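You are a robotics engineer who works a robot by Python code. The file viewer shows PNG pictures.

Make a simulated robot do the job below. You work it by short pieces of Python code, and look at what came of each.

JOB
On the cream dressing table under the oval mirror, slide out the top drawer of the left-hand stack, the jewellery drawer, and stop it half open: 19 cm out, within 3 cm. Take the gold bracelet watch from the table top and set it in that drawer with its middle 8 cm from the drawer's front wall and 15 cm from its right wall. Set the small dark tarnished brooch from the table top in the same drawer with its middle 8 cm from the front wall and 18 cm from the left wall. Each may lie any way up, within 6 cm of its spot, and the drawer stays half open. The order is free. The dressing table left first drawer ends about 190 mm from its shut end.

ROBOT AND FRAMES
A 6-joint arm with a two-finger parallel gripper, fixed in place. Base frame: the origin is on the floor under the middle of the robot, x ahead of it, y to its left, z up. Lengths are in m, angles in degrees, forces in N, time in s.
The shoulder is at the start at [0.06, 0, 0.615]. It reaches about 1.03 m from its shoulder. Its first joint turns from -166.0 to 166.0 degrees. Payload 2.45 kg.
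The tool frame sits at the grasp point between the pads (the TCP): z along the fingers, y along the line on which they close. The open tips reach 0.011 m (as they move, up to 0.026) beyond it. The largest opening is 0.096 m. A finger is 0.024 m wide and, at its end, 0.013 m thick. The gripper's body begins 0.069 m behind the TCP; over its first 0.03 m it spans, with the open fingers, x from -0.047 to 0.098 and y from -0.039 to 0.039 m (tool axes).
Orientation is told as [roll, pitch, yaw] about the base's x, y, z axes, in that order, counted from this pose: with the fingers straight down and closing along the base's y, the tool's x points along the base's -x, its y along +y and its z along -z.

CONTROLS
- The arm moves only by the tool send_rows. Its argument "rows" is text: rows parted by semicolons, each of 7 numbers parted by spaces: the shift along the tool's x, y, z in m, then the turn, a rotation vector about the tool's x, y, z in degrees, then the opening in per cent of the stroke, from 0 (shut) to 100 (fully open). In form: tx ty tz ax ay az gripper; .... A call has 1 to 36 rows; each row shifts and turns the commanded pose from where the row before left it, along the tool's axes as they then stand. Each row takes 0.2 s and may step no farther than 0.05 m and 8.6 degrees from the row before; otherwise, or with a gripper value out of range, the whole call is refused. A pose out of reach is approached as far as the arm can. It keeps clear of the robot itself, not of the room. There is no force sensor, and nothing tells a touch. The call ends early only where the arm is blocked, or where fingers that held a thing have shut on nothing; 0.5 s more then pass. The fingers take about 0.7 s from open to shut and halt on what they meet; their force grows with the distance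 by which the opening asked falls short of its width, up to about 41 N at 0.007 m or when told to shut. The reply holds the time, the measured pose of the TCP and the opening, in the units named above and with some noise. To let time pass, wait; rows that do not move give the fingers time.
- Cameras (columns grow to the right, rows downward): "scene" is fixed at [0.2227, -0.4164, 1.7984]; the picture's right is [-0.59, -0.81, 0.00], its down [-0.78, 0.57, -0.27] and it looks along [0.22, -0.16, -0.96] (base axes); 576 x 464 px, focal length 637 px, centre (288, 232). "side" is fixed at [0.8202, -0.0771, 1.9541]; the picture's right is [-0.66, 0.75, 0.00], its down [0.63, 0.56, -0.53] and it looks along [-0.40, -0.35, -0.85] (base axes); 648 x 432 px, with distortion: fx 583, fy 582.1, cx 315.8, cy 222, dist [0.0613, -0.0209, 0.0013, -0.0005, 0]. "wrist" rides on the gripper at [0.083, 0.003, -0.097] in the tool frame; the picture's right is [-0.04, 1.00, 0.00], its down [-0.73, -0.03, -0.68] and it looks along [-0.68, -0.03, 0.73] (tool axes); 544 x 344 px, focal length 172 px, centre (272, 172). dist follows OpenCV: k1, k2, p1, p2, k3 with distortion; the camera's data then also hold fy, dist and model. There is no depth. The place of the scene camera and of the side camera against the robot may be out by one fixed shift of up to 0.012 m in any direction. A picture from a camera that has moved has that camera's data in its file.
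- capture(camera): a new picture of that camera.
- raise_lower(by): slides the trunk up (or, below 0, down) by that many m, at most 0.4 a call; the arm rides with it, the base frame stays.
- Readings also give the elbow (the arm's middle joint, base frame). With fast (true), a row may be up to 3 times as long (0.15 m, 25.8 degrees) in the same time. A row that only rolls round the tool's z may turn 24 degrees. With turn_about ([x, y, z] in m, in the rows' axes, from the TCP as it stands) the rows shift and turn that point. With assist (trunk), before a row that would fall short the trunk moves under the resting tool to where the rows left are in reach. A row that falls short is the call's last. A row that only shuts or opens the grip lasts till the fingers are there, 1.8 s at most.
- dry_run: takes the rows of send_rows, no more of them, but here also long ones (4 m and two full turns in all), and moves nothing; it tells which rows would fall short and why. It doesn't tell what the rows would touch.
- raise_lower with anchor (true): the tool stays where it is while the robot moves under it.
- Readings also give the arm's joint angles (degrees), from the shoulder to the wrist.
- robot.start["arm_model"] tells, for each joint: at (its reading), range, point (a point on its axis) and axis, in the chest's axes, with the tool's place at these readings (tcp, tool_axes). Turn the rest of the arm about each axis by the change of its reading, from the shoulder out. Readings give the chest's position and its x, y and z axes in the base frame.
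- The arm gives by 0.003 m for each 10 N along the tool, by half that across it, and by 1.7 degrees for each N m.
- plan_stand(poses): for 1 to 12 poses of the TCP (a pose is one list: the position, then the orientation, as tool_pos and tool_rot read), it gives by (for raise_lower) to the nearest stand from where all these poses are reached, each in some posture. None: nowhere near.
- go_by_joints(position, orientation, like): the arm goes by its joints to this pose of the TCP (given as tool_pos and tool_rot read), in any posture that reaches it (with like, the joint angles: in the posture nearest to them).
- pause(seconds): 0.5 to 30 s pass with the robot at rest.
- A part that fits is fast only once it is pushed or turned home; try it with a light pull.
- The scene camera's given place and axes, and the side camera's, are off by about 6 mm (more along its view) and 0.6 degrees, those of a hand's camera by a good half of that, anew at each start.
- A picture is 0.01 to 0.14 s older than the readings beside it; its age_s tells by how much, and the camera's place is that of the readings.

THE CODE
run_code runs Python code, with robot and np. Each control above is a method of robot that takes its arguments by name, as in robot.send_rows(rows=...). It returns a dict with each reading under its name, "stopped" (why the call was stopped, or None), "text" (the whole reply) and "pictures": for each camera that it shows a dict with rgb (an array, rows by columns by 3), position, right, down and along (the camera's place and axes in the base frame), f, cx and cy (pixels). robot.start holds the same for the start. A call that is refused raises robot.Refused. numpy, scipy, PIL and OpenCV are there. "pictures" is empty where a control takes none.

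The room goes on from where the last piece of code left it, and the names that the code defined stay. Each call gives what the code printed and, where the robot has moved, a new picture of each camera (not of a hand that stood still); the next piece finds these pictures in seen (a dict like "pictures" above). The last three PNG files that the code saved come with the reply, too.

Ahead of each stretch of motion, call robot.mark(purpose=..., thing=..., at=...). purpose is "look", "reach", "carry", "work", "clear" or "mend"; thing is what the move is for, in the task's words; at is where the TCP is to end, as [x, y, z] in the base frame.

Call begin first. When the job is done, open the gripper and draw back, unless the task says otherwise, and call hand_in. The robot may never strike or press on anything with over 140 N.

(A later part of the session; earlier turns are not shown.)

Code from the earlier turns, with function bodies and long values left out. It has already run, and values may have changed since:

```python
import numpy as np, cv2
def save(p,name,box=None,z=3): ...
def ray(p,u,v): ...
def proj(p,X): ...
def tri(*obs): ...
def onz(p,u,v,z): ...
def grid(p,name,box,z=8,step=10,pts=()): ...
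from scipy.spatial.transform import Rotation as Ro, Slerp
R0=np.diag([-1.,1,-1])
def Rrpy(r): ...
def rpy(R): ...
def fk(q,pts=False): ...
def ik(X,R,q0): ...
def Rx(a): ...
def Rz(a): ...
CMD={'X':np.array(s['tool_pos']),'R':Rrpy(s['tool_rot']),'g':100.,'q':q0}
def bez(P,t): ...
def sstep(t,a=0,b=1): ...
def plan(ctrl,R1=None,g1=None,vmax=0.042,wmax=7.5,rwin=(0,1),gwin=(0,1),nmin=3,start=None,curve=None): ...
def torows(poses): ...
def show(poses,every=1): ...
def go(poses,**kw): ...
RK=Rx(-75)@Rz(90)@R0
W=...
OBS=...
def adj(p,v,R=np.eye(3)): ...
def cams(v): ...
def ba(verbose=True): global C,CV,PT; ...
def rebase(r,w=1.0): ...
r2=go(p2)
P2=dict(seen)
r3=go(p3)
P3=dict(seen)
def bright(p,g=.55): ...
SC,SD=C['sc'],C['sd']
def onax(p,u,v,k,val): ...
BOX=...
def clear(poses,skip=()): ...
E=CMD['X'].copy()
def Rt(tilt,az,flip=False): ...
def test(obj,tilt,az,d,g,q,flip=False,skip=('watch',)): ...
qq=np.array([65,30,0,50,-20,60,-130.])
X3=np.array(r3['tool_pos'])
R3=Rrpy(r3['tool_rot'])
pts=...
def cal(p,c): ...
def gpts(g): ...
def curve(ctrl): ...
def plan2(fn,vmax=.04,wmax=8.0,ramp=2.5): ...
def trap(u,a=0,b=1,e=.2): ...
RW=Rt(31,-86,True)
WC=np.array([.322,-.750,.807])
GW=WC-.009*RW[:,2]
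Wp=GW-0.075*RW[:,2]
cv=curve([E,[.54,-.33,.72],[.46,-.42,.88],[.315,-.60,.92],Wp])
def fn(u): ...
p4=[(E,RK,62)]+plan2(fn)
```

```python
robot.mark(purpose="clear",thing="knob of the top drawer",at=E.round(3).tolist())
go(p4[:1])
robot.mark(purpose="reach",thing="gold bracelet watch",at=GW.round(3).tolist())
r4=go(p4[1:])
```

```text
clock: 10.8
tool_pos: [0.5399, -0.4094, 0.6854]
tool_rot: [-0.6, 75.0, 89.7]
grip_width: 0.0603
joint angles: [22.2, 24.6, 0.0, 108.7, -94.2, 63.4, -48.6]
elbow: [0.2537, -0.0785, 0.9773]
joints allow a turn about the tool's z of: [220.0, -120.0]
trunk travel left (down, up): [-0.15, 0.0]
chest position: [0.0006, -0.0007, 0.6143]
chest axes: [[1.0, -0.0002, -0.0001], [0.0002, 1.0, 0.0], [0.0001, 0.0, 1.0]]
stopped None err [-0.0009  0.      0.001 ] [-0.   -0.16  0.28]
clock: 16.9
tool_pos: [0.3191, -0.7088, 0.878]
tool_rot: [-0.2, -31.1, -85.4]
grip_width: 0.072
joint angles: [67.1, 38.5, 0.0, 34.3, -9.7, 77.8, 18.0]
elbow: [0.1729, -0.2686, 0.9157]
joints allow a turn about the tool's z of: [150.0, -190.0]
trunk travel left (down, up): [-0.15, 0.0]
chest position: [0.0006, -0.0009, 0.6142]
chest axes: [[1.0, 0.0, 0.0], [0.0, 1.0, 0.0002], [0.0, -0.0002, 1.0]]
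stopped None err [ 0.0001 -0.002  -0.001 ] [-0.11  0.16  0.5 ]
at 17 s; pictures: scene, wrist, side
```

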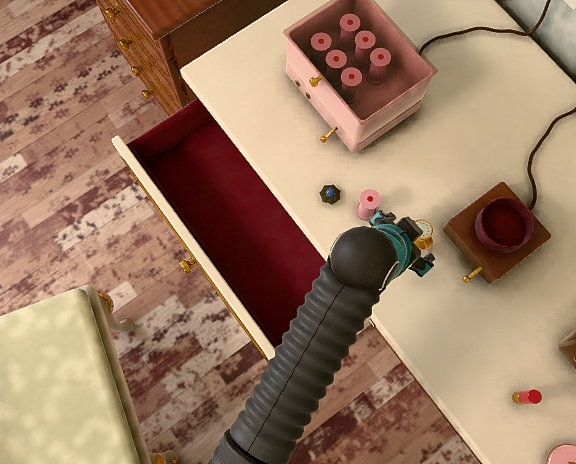

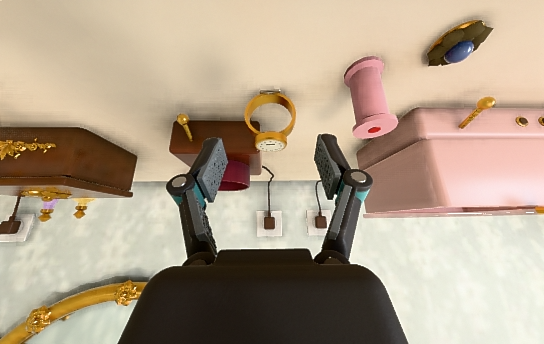

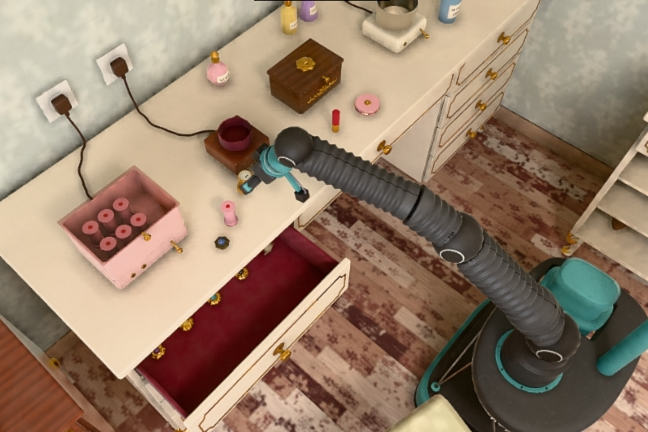

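```python
P4=dict(seen)
W['w4']=(P4['wrist'],np.array(r4['tool_pos']),Rrpy(r4['tool_rot']))
C=cams(CV)
pts=[PT[k] for k in('watchface','roller','rollerbase','brooch','rollerlever','winderlever')]+[WC]
grid(C['w4'],'a.png',(230,75,315,165),12,5,pts=pts)
grid(C['w4'],'b.png',(335,10,510,150),7,pts=pts)
grid(C['w4'],'c.png',(160,100,240,200),8,pts=pts)
```

```text
at 17 s; pictures: a.png, b.png, c.png
```

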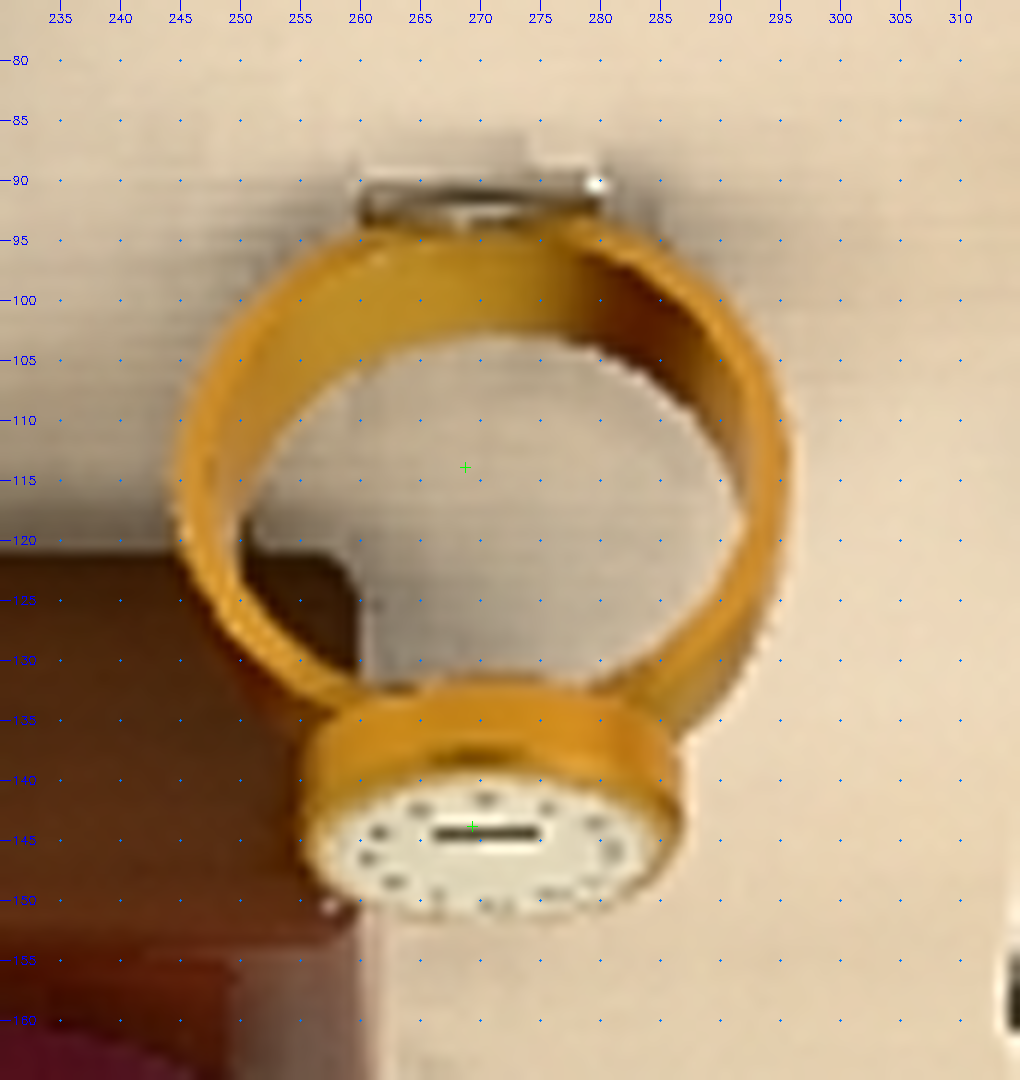

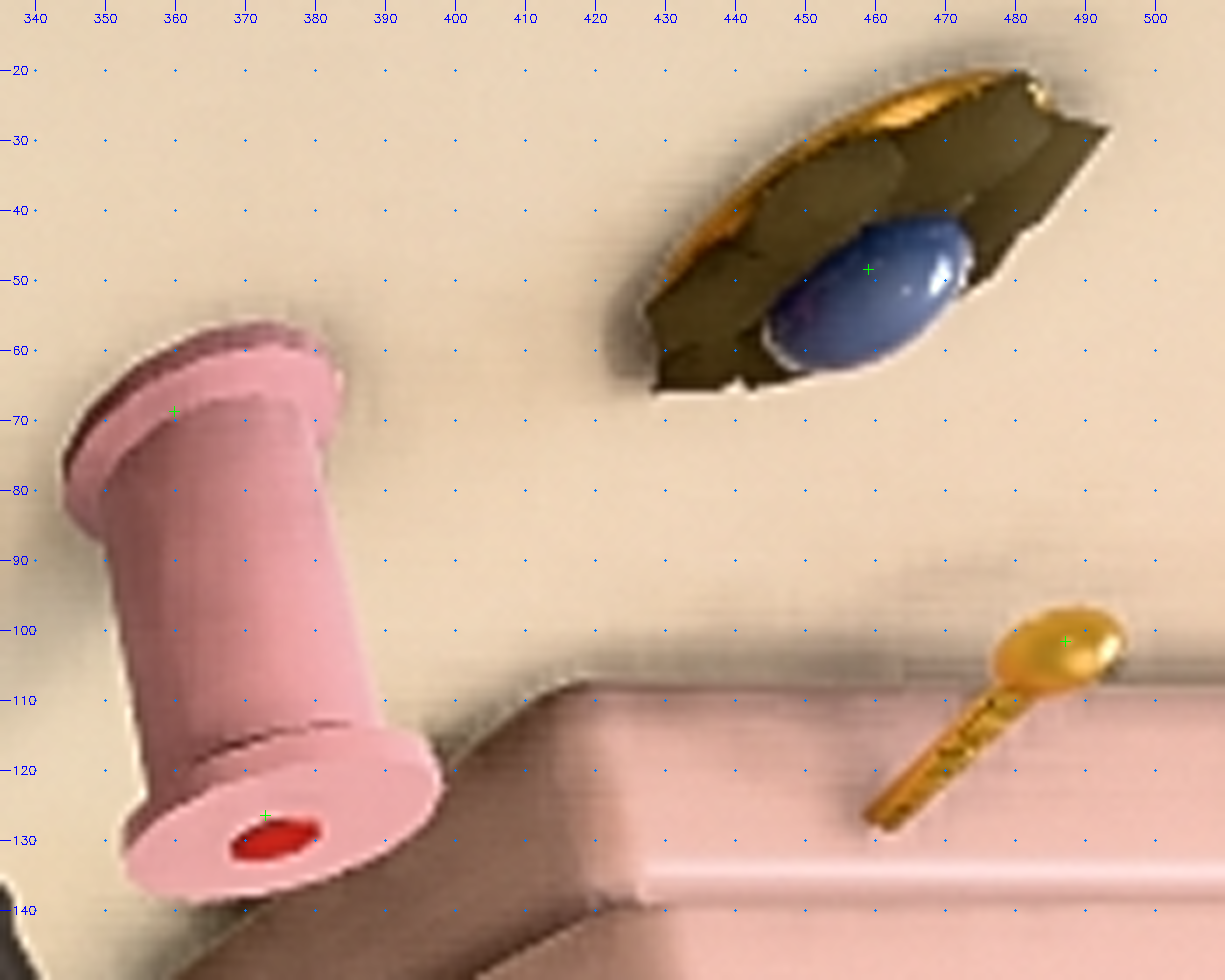

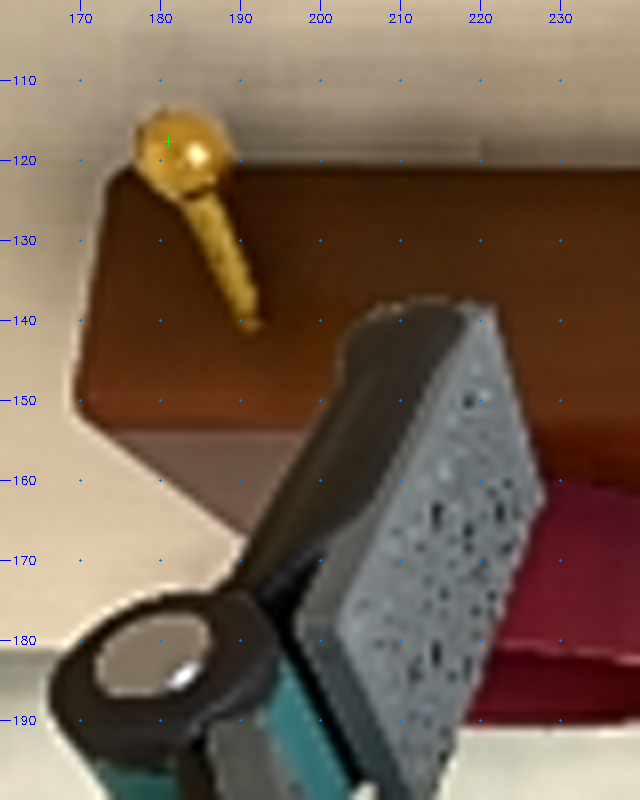

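```python
OBS['watchface']['w4']=(270.9,146.1);OBS['roller']['w4']=(374.3,129.9);OBS['brooch']['w4']=(459,51.8);OBS['rollerlever']['w4']=(486.2,102.9);OBS['winderlever']['w4']=(182.8,119)
OBS['clasp1']={'sc':(406.2,239),'w4':(280,90.3)};OBS['clasp2']={'sc':(414.8,247.7),'w4':(260.2,91),'sd':(252.7,189.6)}
ba(('watchface','roller','rollerbase','brooch','rollerlever','winderlever','knob1','clasp1','clasp2','L1u','R1u'))
SC,SD=C['sc'],C['sd'];w4=C['w4']
yf=PT['watchface'][1]
print('ring',[onax(w4,*uv,1,yf+.008) for uv in((244.3,115),(296,113),(270,93.8),(270,90))])
print('band',[onz(SC,*uv,.81) for uv in((403,226.5),(410.5,220),(425.3,250.2),(433,243))])
print('logo',onz(SC,418,229,.844),onz(SC,422,233,.844),onz(w4,266,144.6,.844),onz(w4,275,144.3,.844))
print('roller base front',onax(w4,363,57.3,1,PT['roller'][1]+.0165))
```

```text
cost 15.18948974742306 [-0.2 -0.1  0.4 -0.7 -0.8 -0.9  0.9  0.2 -0.2  0.5  0.1  1.2 -0.7  1.2
  0.   0.9 -0.7 -0.7  0.6  0.1  0.2] [ 0.0148  0.0428 -0.0284]
knob1 [ 0.5404 -0.6091  0.6814] +- [0.0005 0.0014 0.0012] {'sc': [0.0, 0.2], 'sd': [-0.0, -0.0], 'w0': [-0.2, 0.2], 'w1': [-0.1, 0.0]}
brooch [ 0.4685 -0.6853  0.7927] +- [0.0007 0.0012 0.0012] {'sc': [0.1, 0.1], 'sd': [-0.1, 0.1], 'w4': [0.0, 0.0]}
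roller [ 0.4108 -0.7165  0.8436] +- [0.0006 0.0012 0.0011] {'sc': [-0.2, 0.0], 'sd': [-0.1, -0.1], 'w4': [-0.0, -0.0]}
rollerbase [ 0.4101 -0.7176  0.7799] +- [0.0007 0.0015 0.0027] {'sc': [-0.0, 0.1], 'sd': [-0.1, -0.0]}
watchface [ 0.3234 -0.7505  0.8434] +- [0.0004 0.0013 0.0012] {'sc': [-0.1, -0.0], 'sd': [-0.0, -0.0], 'w0': [-0.2, 0.1], 'w4': [-0.1, -0.1]}
winderlever [ 0.2217 -0.7691  0.8011] +- [0.0006 0.0012 0.0014] {'sc': [-0.1, 0.2], 'sd': [0.1, 0.2], 'w0': [-0.2, -0.0], 'w4': [0.1, 0.1]}
rollerlever [ 0.5497 -0.7326  0.8012] +- [0.0008 0.0013 0.0011] {'sc': [0.3, 0.1], 'sd': [-0.1, 0.3], 'w4': [0.1, 0.1]}
L1u [ 0.7717 -0.6312  0.7112] +- [0.0012 0.0014 0.0007] {'sd': [0.0, 0.0], 'w1': [0.0, -0.0]}
R1u [ 0.3095 -0.6314  0.7132] +- [0.0014 0.0016 0.0013] {'sd': [0.1, 0.0], 'w1': [-0.0, -0.0]}
clasp1 [ 0.3331 -0.7401  0.7835] +- [0.0006 0.0018 0.0019] {'sc': [-0.4, -0.6], 'w4': [-0.5, -0.0]}
clasp2 [ 0.3124 -0.7424  0.7827] +- [0.0004 0.0015 0.0016] {'sc': [-0.1, -0.2], 'w4': [-0.0, -0.1], 'sd': [0.1, -0.4]}
ring [array([ 0.2964, -0.7425,  0.8127]), array([ 0.3497, -0.7425,  0.8096]), array([ 0.3229, -0.7425,  0.7862]), array([ 0.323 , -0.7425,  0.7813])]
band [array([ 0.3483, -0.7407,  0.81  ]), array([ 0.3496, -0.7575,  0.81  ]), array([ 0.2964, -0.7444,  0.81  ]), array([ 0.2982, -0.7621,  0.81  ])]
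logo [ 0.327  -0.7459  0.844 ] [ 0.3183 -0.7468  0.844 ] [ 0.3184 -0.7459  0.844 ] [ 0.3273 -0.7451  0.844 ]
roller base front [ 0.4016 -0.7     0.7833]
at 17 s; pictures: none, as the robot has not moved
```

```python
def rebase2(r,w=1.0):
    CMD['X']=CMD['X']+w*(np.array(r['tool_pos'])-CMD['X'])
    CMD['R']=Ro.from_rotvec(w*Ro.from_matrix(Rrpy(r['tool_rot'])@CMD['R'].T).as_rotvec()).as_matrix()@CMD['R']
rebase2(r4)
RW=Rt(31,-85.3,True)
WC=np.array([.3232,-.7507,.810]);GW=WC-.008*RW[:,2]
p5=plan([GW],RW,74,vmax=.024)+[(GW,RW,49)]
clear(p5,skip=('watch',))
r5=go(p5)
```

```text
{'table': (0.013, 6), 'front': (0.175, 6), 'rwall': (0.073, 6), 'lwall': (0.409, 5), 'knob': (0.298, 5), 'roller': (0.014, 5), 'winder': (0.026, 6), 'cup': (0.028, 6), 'pinkbox': (0.12, 5), 'lever': (0.165, 5), 'boxknob': (0.211, 3), 'fwall': (0.189, 6)}
clock: 19.6
tool_pos: [0.3217, -0.7464, 0.8177]
tool_rot: [0.2, -30.8, -85.7]
grip_width: 0.0535
joint angles: [68.2, 43.4, 0.0, 34.8, -9.1, 72.3, 17.9]
elbow: [0.1751, -0.2929, 0.8897]
joints allow a turn about the tool's z of: [150.0, -190.0]
trunk travel left (down, up): [-0.15, 0.0]
chest position: [0.0006, -0.0009, 0.6142]
chest axes: [[1.0, 0.0, 0.0], [0.0, 1.0, 0.0002], [0.0, -0.0002, 1.0]]
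stopped None err [-0.0012  0.0002  0.0008] [ 0.21 -0.16 -0.3 ]
at 20 s; pictures: scene, wrist, side
```

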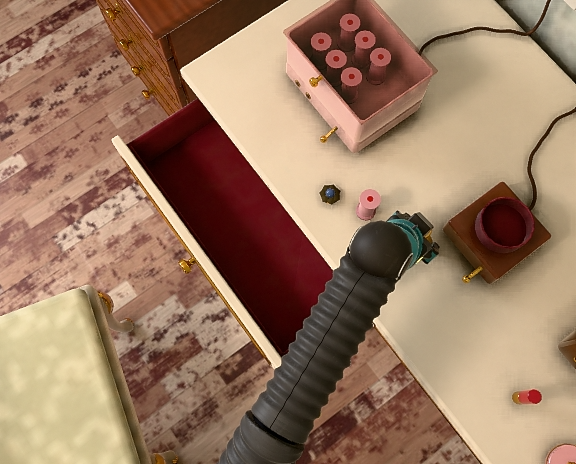

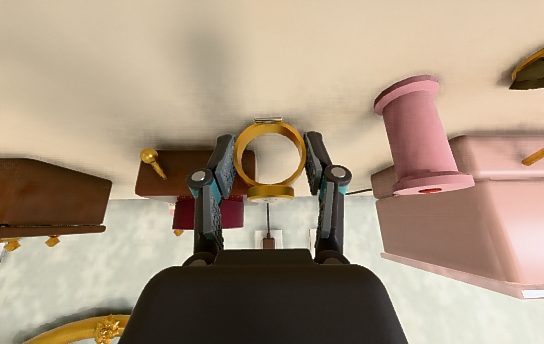

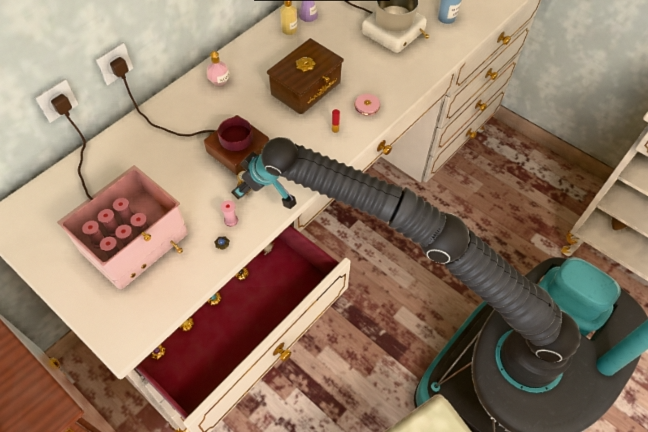

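```python
P5=dict(seen)
for z in(.715,.72):
    print(z,'R inner top',onz(SC,283,352.7,z),onz(SC,354,300,z),'R outer',onz(SC,356.5,303.5,z),onz(SD,290,226.3,z),onz(SD,338.5,262.7,z),'| L inner',onz(SC,131,145.7,z),'L outer',onz(SC,127,144.5,z),onz(SD,185,418.5,z))
print('floor',onax(SC,213,120.5,0,.774),onax(SD,290,247,0,.309))
rebase2(r5,.6)
S=CMD['X'].copy();RS=CMD['R'].copy()
RP=Rz(80)@RS
H=np.array([.475,-.543,.70])
cv=curve([S,S+[0,.02,.075],[.33,-.60,.90],[.47,-.535,.92],[.48,-.535,.85],H])
def fn(u): return cv(u),Rz(80*trap(u,.1,.72))@RS,49
p6=plan2(fn,vmax=.035,wmax=7)
show(p6);clear(p6,skip=('watch',))
for i in range(4,len(p6),2): clear(p6[i:i+1],skip=('watch','lwall','winder','cup','pinkbox','lever','boxknob','knob'))
```

```text
0.715 R inner top [ 0.3084 -0.4694  0.715 ] [ 0.308  -0.6205  0.715 ] R outer [ 0.3007 -0.6203  0.715 ] [ 0.3003 -0.6315  0.715 ] [ 0.2969 -0.4745  0.715 ] | L inner [ 0.7779 -0.4665  0.715 ] L outer [ 0.7843 -0.4619  0.715 ] [ 0.7813 -0.4725  0.715 ]
0.72 R inner top [ 0.308  -0.4691  0.72  ] [ 0.3076 -0.6196  0.72  ] R outer [ 0.3003 -0.6193  0.72  ] [ 0.3024 -0.6292  0.72  ] [ 0.2991 -0.4729  0.72  ] | L inner [ 0.7753 -0.4663  0.72  ] L outer [ 0.7817 -0.4616  0.72  ] [ 0.7815 -0.4709  0.72  ]
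floor [ 0.774  -0.6343  0.6209] [ 0.309  -0.6273  0.6268]
0 [ 0.322 -0.744  0.824] [ 0.04 -0.51 -0.86] 49 [68. 43.  0. 35. -9. 73. 18.] 
1 [ 0.323 -0.734  0.842] [ 0.04 -0.51 -0.86] 49 [68. 42.  0. 34. -9. 75. 18.] 
2 [ 0.329 -0.708  0.864] [ 0.05 -0.51 -0.86] 49 [67. 37.  0. 38. -9. 75. 18.] 
3 [ 0.337 -0.685  0.876] [ 0.1  -0.5  -0.86] 49 [66. 33.  0. 44. -6. 73. 13.] 
4 [ 0.344 -0.668  0.882] [ 0.16 -0.49 -0.86] 49 [66. 30.  0. 48. -3. 71.  6.] 
5 [ 0.353 -0.652  0.886] [ 0.22 -0.46 -0.86] 49 [66. 28.  0. 51.  1. 70. -1.] 
6 [ 0.363 -0.637  0.889] [ 0.27 -0.43 -0.86] 49 [66. 27.  0. 53.  4. 70. -8.] 
7 [ 0.374 -0.622  0.89 ] [ 0.32 -0.4  -0.86] 49 [ 66.  25.   0.  54.   8.  70. -15.] 
8 [ 0.386 -0.608  0.89 ] [ 0.37 -0.36 -0.86] 49 [ 65.  25.   0.  56.  11.  71. -22.] 
9 [ 0.398 -0.594  0.889] [ 0.41 -0.31 -0.86] 49 [ 65.  24.   0.  56.  14.  72. -28.] 
10 [ 0.411 -0.582  0.885] [ 0.44 -0.26 -0.86] 49 [ 64.  24.   0.  57.  17.  73. -35.] 
11 [ 0.424 -0.57   0.879] [ 0.47 -0.21 -0.86] 49 [ 64.  25.   0.  57.  20.  74. -41.] 
12 [ 0.437 -0.56   0.87 ] [ 0.49 -0.15 -0.86] 49 [ 63.  25.   0.  58.  22.  76. -47.] 
13 [ 0.45  -0.552  0.856] [ 0.5  -0.09 -0.86] 49 [ 62.  26.   0.  58.  25.  77. -53.] 
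14 [ 0.464 -0.544  0.83 ] [ 0.51 -0.05 -0.86] 49 [ 61.  27.   0.  61.  26.  75. -59.] 
15 [ 0.472 -0.541  0.797] [ 0.51 -0.05 -0.86] 49 [ 61.  27.   0.  67.  27.  70. -61.] 
16 [ 0.475 -0.54   0.762] [ 0.51 -0.05 -0.86] 49 [ 60.  27.   0.  71.  28.  66. -63.] 
17 [ 0.476 -0.542  0.728] [ 0.51 -0.05 -0.86] 49 [ 60.  27.   0.  76.  29.  61. -65.] 
18 [ 0.475 -0.543  0.707] [ 0.51 -0.05 -0.86] 49 [ 60.  28.   0.  78.  29.  59. -67.] 
19 [ 0.475 -0.543  0.7  ] [ 0.51 -0.05 -0.86] 49 [ 60.  28.   0.  79.  30.  58. -68.] 
{'table': (0.02, 0), 'front': (0.036, 17), 'rwall': (0.028, 19), 'lwall': (0.272, 17), 'knob': (0.071, 18), 'roller': (0.024, 3), 'winder': (0.029, 0), 'cup': (0.031, 0), 'pinkbox': (0.132, 0), 'lever': (0.153, 14), 'boxknob': (0.189, 15), 'fwall': (0.028, 18)}
{'table': (0.077, 0), 'front': (0.174, 0), 'rwall': (0.137, 0), 'roller': (0.033, 0), 'fwall': (0.2, 0)}
{'table': (0.084, 0), 'front': (0.171, 0), 'rwall': (0.147, 0), 'roller': (0.058, 0), 'fwall': (0.2, 0)}
{'table': (0.086, 0), 'front': (0.168, 0), 'rwall': (0.156, 0), 'roller': (0.062, 0), 'fwall': (0.186, 0)}
{'table': (0.081, 0), 'front': (0.142, 0), 'rwall': (0.165, 0), 'roller': (0.08, 0), 'fwall': (0.164, 0)}
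{'table': (0.067, 0), 'front': (0.114, 0), 'rwall': (0.174, 0), 'roller': (0.1, 0), 'fwall': (0.138, 0)}
{'table': (0.04, 0), 'front': (0.072, 0), 'rwall': (0.138, 0), 'roller': (0.113, 0), 'fwall': (0.095, 0)}
{'table': (0.028, 0), 'front': (0.044, 0), 'rwall': (0.077, 0), 'roller': (0.118, 0), 'fwall': (0.04, 0)}
{'table': (0.029, 0), 'front': (0.037, 0), 'rwall': (0.032, 0), 'roller': (0.115, 0), 'fwall': (0.028, 0)}
at 20 s; pictures: none, as the robot has not moved
```

```python
robot.mark(purpose="carry",thing="gold bracelet watch",at=[0.473,-0.545,0.662])
r6=go(p6)
```

```text
clock: 24.0
tool_pos: [0.4767, -0.5434, 0.7]
tool_rot: [0.2, -31.1, -5.9]
grip_width: 0.0535
joint angles: [60.4, 28.4, 0.0, 78.3, 29.9, 58.0, -67.3]
elbow: [0.1736, -0.199, 0.9601]
joints allow a turn about the tool's z of: [240.0, -100.0]
trunk travel left (down, up): [-0.15, 0.0]
chest position: [0.0006, -0.0008, 0.6142]
chest axes: [[1.0, 0.0, 0.0], [0.0, 1.0, 0.0002], [0.0, -0.0002, 1.0]]
stopped None err [ 0.0017 -0.0004  0.    ] [ 0.05 -0.23 -0.32]
at 24 s; pictures: scene, wrist, side
```

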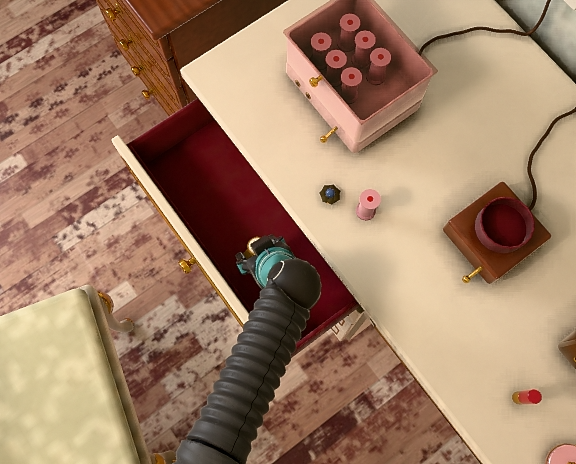

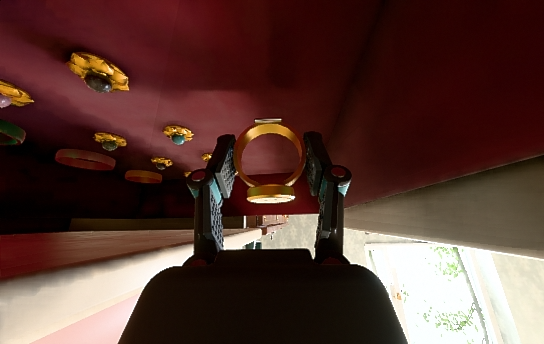

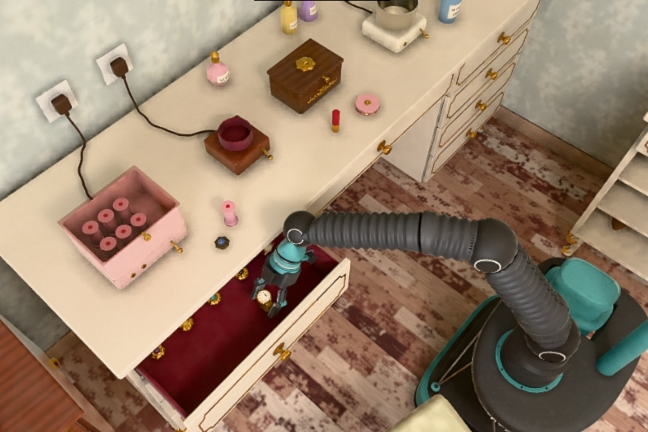

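```python
P6=dict(seen)
W['w6']=(P6['wrist'],np.array(r6['tool_pos']),Rrpy(r6['tool_rot']));W['w5']=(P5['wrist'],np.array(r5['tool_pos']),Rrpy(r5['tool_rot']))
C=cams(CV)
grid(bright(C['w6']),'a.png',(55,40,225,185),7)
grid(bright(P6['side']),'b.png',(195,255,265,320),14,5)
grid(bright(C['w6'],.4),'c.png',(150,0,544,260),3,20)
```

```text
at 24 s; pictures: a.png, b.png, c.png
```

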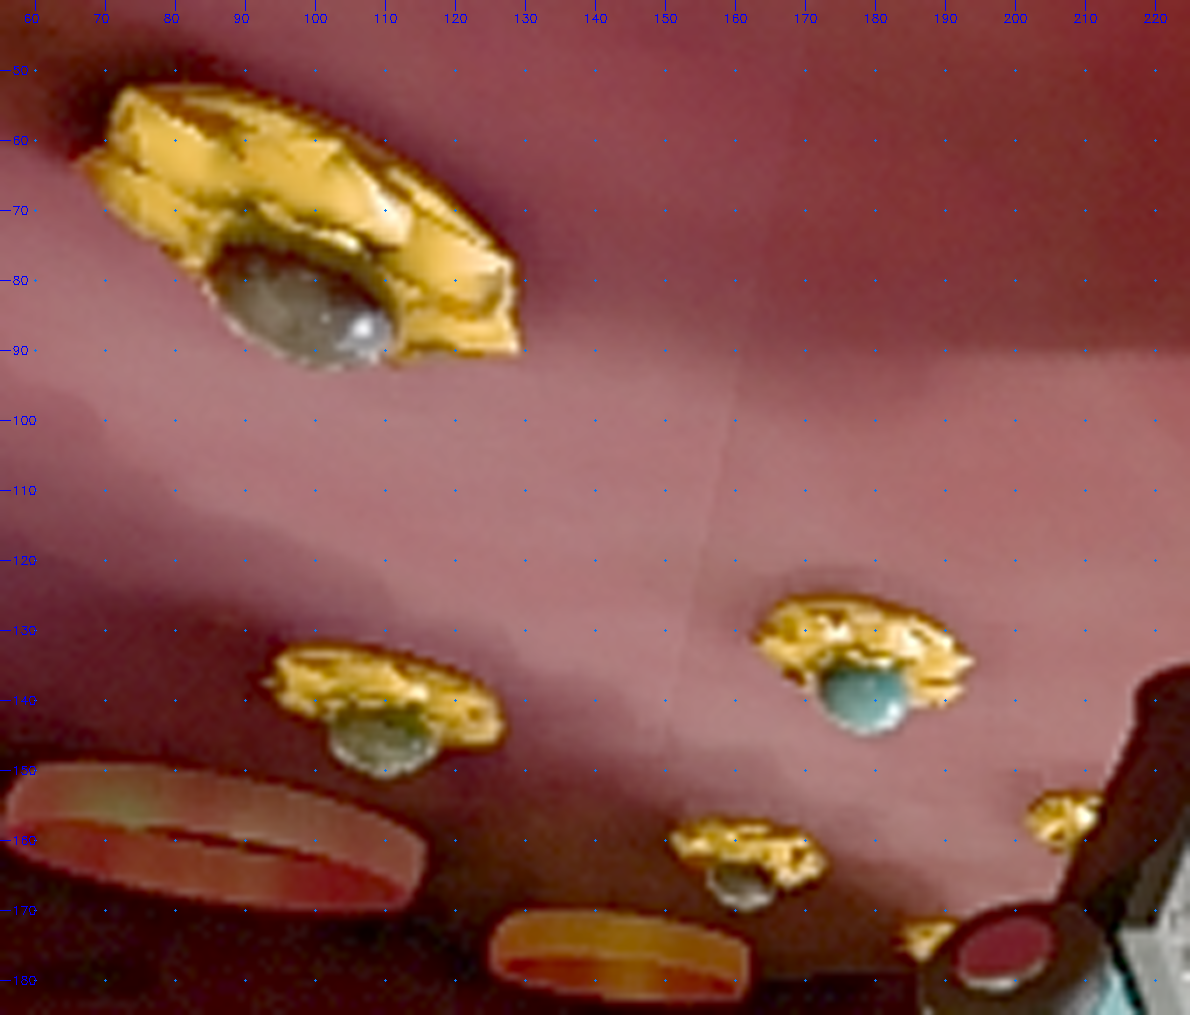

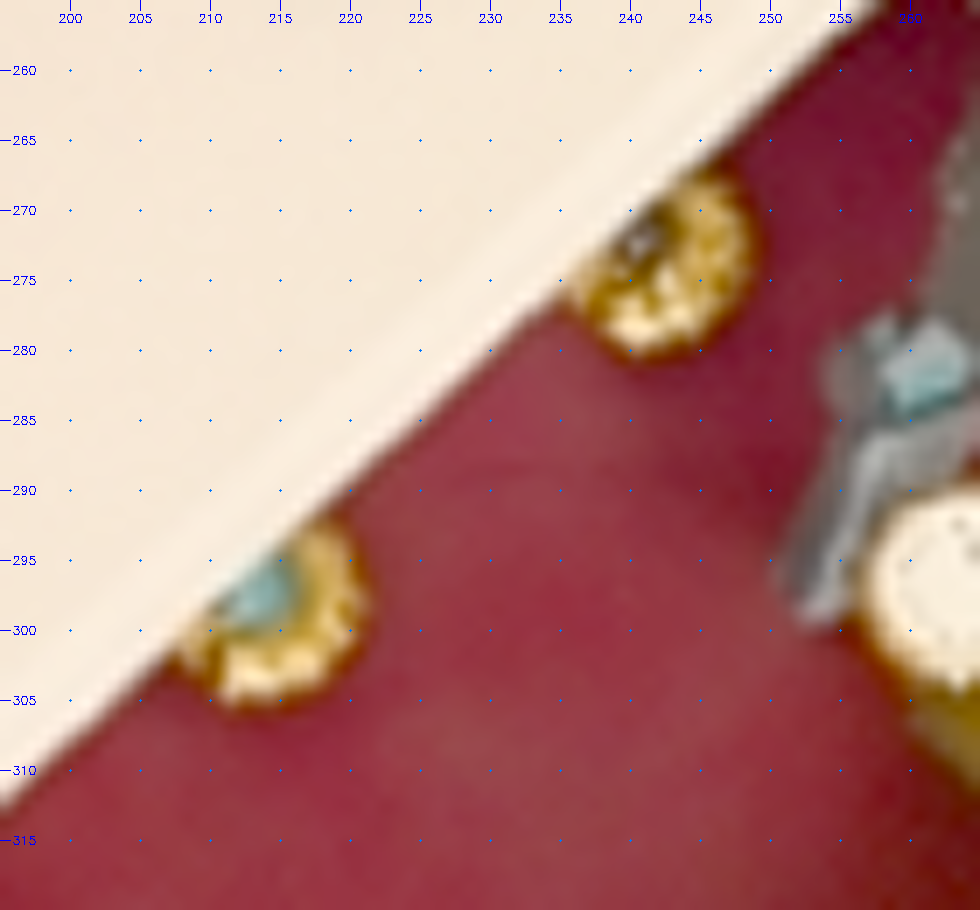

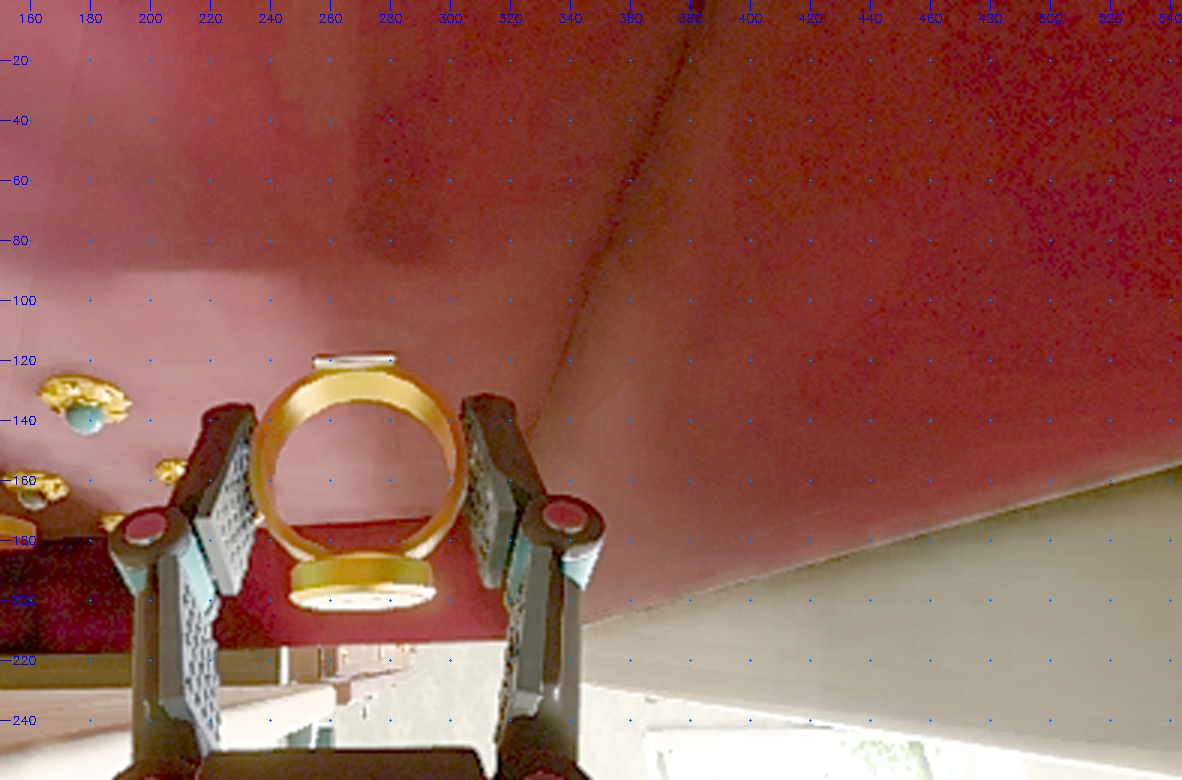

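```python
w6=C['w6']
print('gems',tri((w6,98.3,82.8),(SD,240.7,271.8)),tri((w6,178.3,139),(SD,213.3,297.2)))
print('left wall floor',onax(w6,270,174.2,0,.775),onax(w6,175,179,0,.775),'top',onax(w6,300,213.7,0,.775))
print('front wall floor',onax(w6,345,100,1,-.468),onax(w6,368,40,1,-.468),'top',onax(w6,540,155.5,1,-.468))
X6=np.array(r6['tool_pos']);R6=Rrpy(r6['tool_rot']);X5=np.array(r5['tool_pos']);R5=Rrpy(r5['tool_rot'])
b=onax(C['w5'],268,118,1,-.7412);print('clasp bottom on table',b,'now',X6+R6@R5.T@(b-X5))
print('centre now',X6+R6@R5.T@(WC-X5))
```

```text
gems (array([ 0.4473, -0.6678,  0.6356]), [0.0014, 0.0014]) (array([ 0.5412, -0.6677,  0.6357]), [0.0017, 0.0017])
left wall floor [ 0.775  -0.5841  0.6249] [ 0.775  -0.8461  0.6241] top [ 0.775  -0.515   0.7242]
front wall floor [ 0.5171 -0.468   0.621 ] [ 0.4565 -0.468   0.6192] top [ 0.4029 -0.468   0.7269]
clasp bottom on table [ 0.323  -0.7412  0.7822] now [ 0.47199735 -0.54121882  0.66447385]
centre now [ 0.48123771 -0.54268931  0.69232315]
at 24 s; pictures: none, as the robot has not moved
```

```python
rebase2(r6,.7)
D=np.array([.474,-.546,.6607])
p7=plan([D],None,49,vmax=.014)
clear(p7,skip=('watch',))
r7=go(p7)
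robot.mark(purpose="clear",thing="gold bracelet watch",at=D.tolist())
r7=go([(D,CMD['R'],69)])
```

```text
{'table': (0.024, 5), 'front': (0.037, 5), 'rwall': (0.014, 4), 'lwall': (0.271, 0), 'knob': (0.071, 0), 'roller': (0.113, 5), 'winder': (0.224, 5), 'cup': (0.226, 4), 'pinkbox': (0.175, 2), 'lever': (0.155, 0), 'boxknob': (0.208, 0), 'fwall': (0.029, 0)}
clock: 25.7
tool_pos: [0.4754, -0.5459, 0.662]
tool_rot: [0.2, -31.1, -5.9]
grip_width: 0.0535
joint angles: [60.6, 29.9, 0.0, 81.7, 31.6, 53.9, -70.5]
elbow: [0.1799, -0.2141, 0.9551]
joints allow a turn about the tool's z of: [240.0, -100.0]
trunk travel left (down, up): [-0.15, 0.0]
chest position: [0.0006, -0.0008, 0.6142]
chest axes: [[1.0, 0.0, -0.0001], [0.0, 1.0, 0.0002], [0.0001, -0.0002, 1.0]]
stopped None err [0.0014 0.0001 0.0013] [ 0.01 -0.07 -0.1 ]
clock: 26.2
tool_pos: [0.4755, -0.5461, 0.6617]
tool_rot: [0.2, -31.1, -5.9]
grip_width: 0.0667
joint angles: [60.6, 29.9, 0.0, 81.7, 31.7, 53.9, -70.5]
elbow: [0.1799, -0.2141, 0.9551]
joints allow a turn about the tool's z of: [240.0, -100.0]
trunk travel left (down, up): [-0.15, 0.0]
chest position: [0.0006, -0.0008, 0.6142]
chest axes: [[1.0, 0.0, 0.0], [0.0, 1.0, 0.0002], [0.0, -0.0002, 1.0]]
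stopped None err [ 0.0015 -0.0001  0.001 ] [ 0.01 -0.07 -0.1 ]
at 26 s; pictures: scene, wrist, side
```

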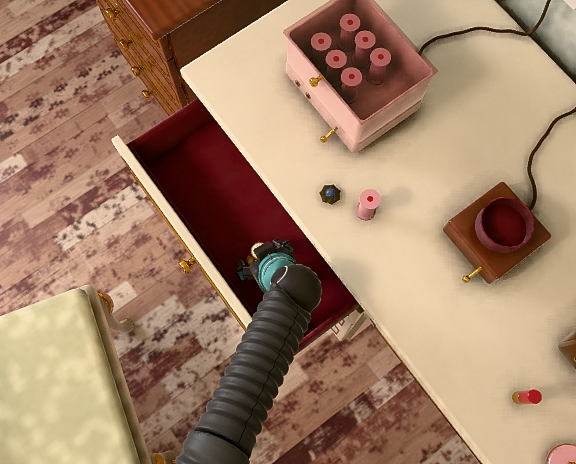

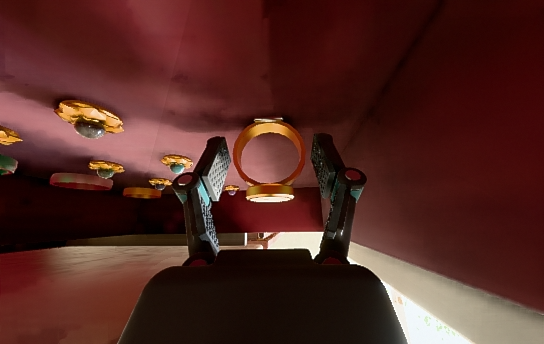

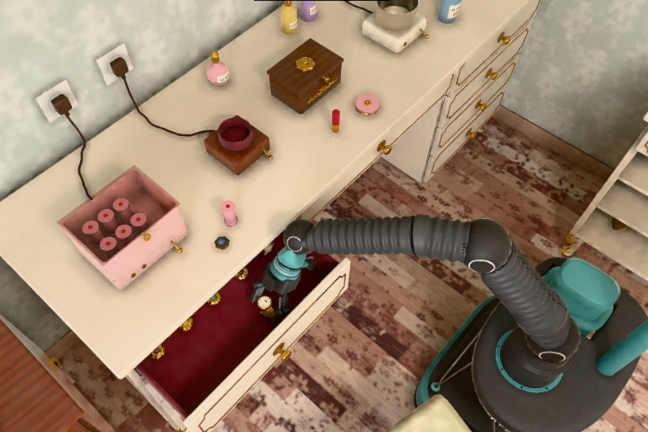

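```python
P7=dict(seen)
W['w2']=(P2['wrist'],np.array(r2['tool_pos']),Rrpy(r2['tool_rot']));C=cams(CV)
def toolray(k,u,v,ax,val):
    o,d=ray(C[k],u,v);_,X,R=W[k];o=R.T@(o-X);d=R.T@d
    return (o+d*(val-o[ax])/d[ax]).round(4)
def pair(k,a,b,w):
    A=toolray(k,*a,0,.012);B=toolray(k,*b,0,.012);o=W[k][2].T@(C[k]['position']-W[k][1])
    sc_=w/(B[1]-A[1]);return ((A+B)/2).round(4),(o+((A+B)/2-o)*sc_).round(4)
print('tip near .060',pair('w1',(229.5,135.5),(308.7,133),.0599),'far',pair('w1',(235.3,160),(305.8,157.5),.0599))
print('tip .096',toolray('w0',201.5,145.5,0,.012),'.072',toolray('w4',221.5,138,0,.012))
grid(bright(P2['wrist'],.8),'a.png',(200,110,340,210),8)
grid(bright(C['w5'],.8),'b.png',(360,30,544,210),6,pts=[PT['roller'],[.4108,-.7165+.017,.7805]])
ring=[[.4688+.016*np.cos(a),-.6857+.016*np.sin(a),.7805] for a in np.linspace(0,6.28,17)]
grid(bright(C['w4'],.7),'c.png',(410,5,510,80),12,pts=ring)
for a,b in(((319.5,193),(493.3,28.3)),((322.7,201.8),(481,20.3)),((339.7,199.3),(427,54.5)),((340.3,190.3),(428.2,65.8))): print('petal',tri((SC,*a),(C['w4'],*b)))
```

```text
tip near .060 (array([ 0.012 , -0.0004,  0.0202]), array([ 0.0136, -0.0003,  0.0175])) far (array([ 0.012 ,  0.0011, -0.0102]), array([-0.0101, -0.0002,  0.0175]))
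tip .096 [ 0.012  -0.0482  0.0098] .072 [ 0.012  -0.0357  0.0201]
petal (array([ 0.4802, -0.6719,  0.7875]), [0.0003, 0.0003])
petal (array([ 0.4644, -0.6668,  0.7881]), [0.0001, 0.0001])
petal (array([ 0.4512, -0.6928,  0.787 ]), [0.0, 0.0])
petal (array([ 0.4634, -0.7039,  0.786 ]), [0.0003, 0.0003])
at 26 s; pictures: a.png, b.png, c.png
```

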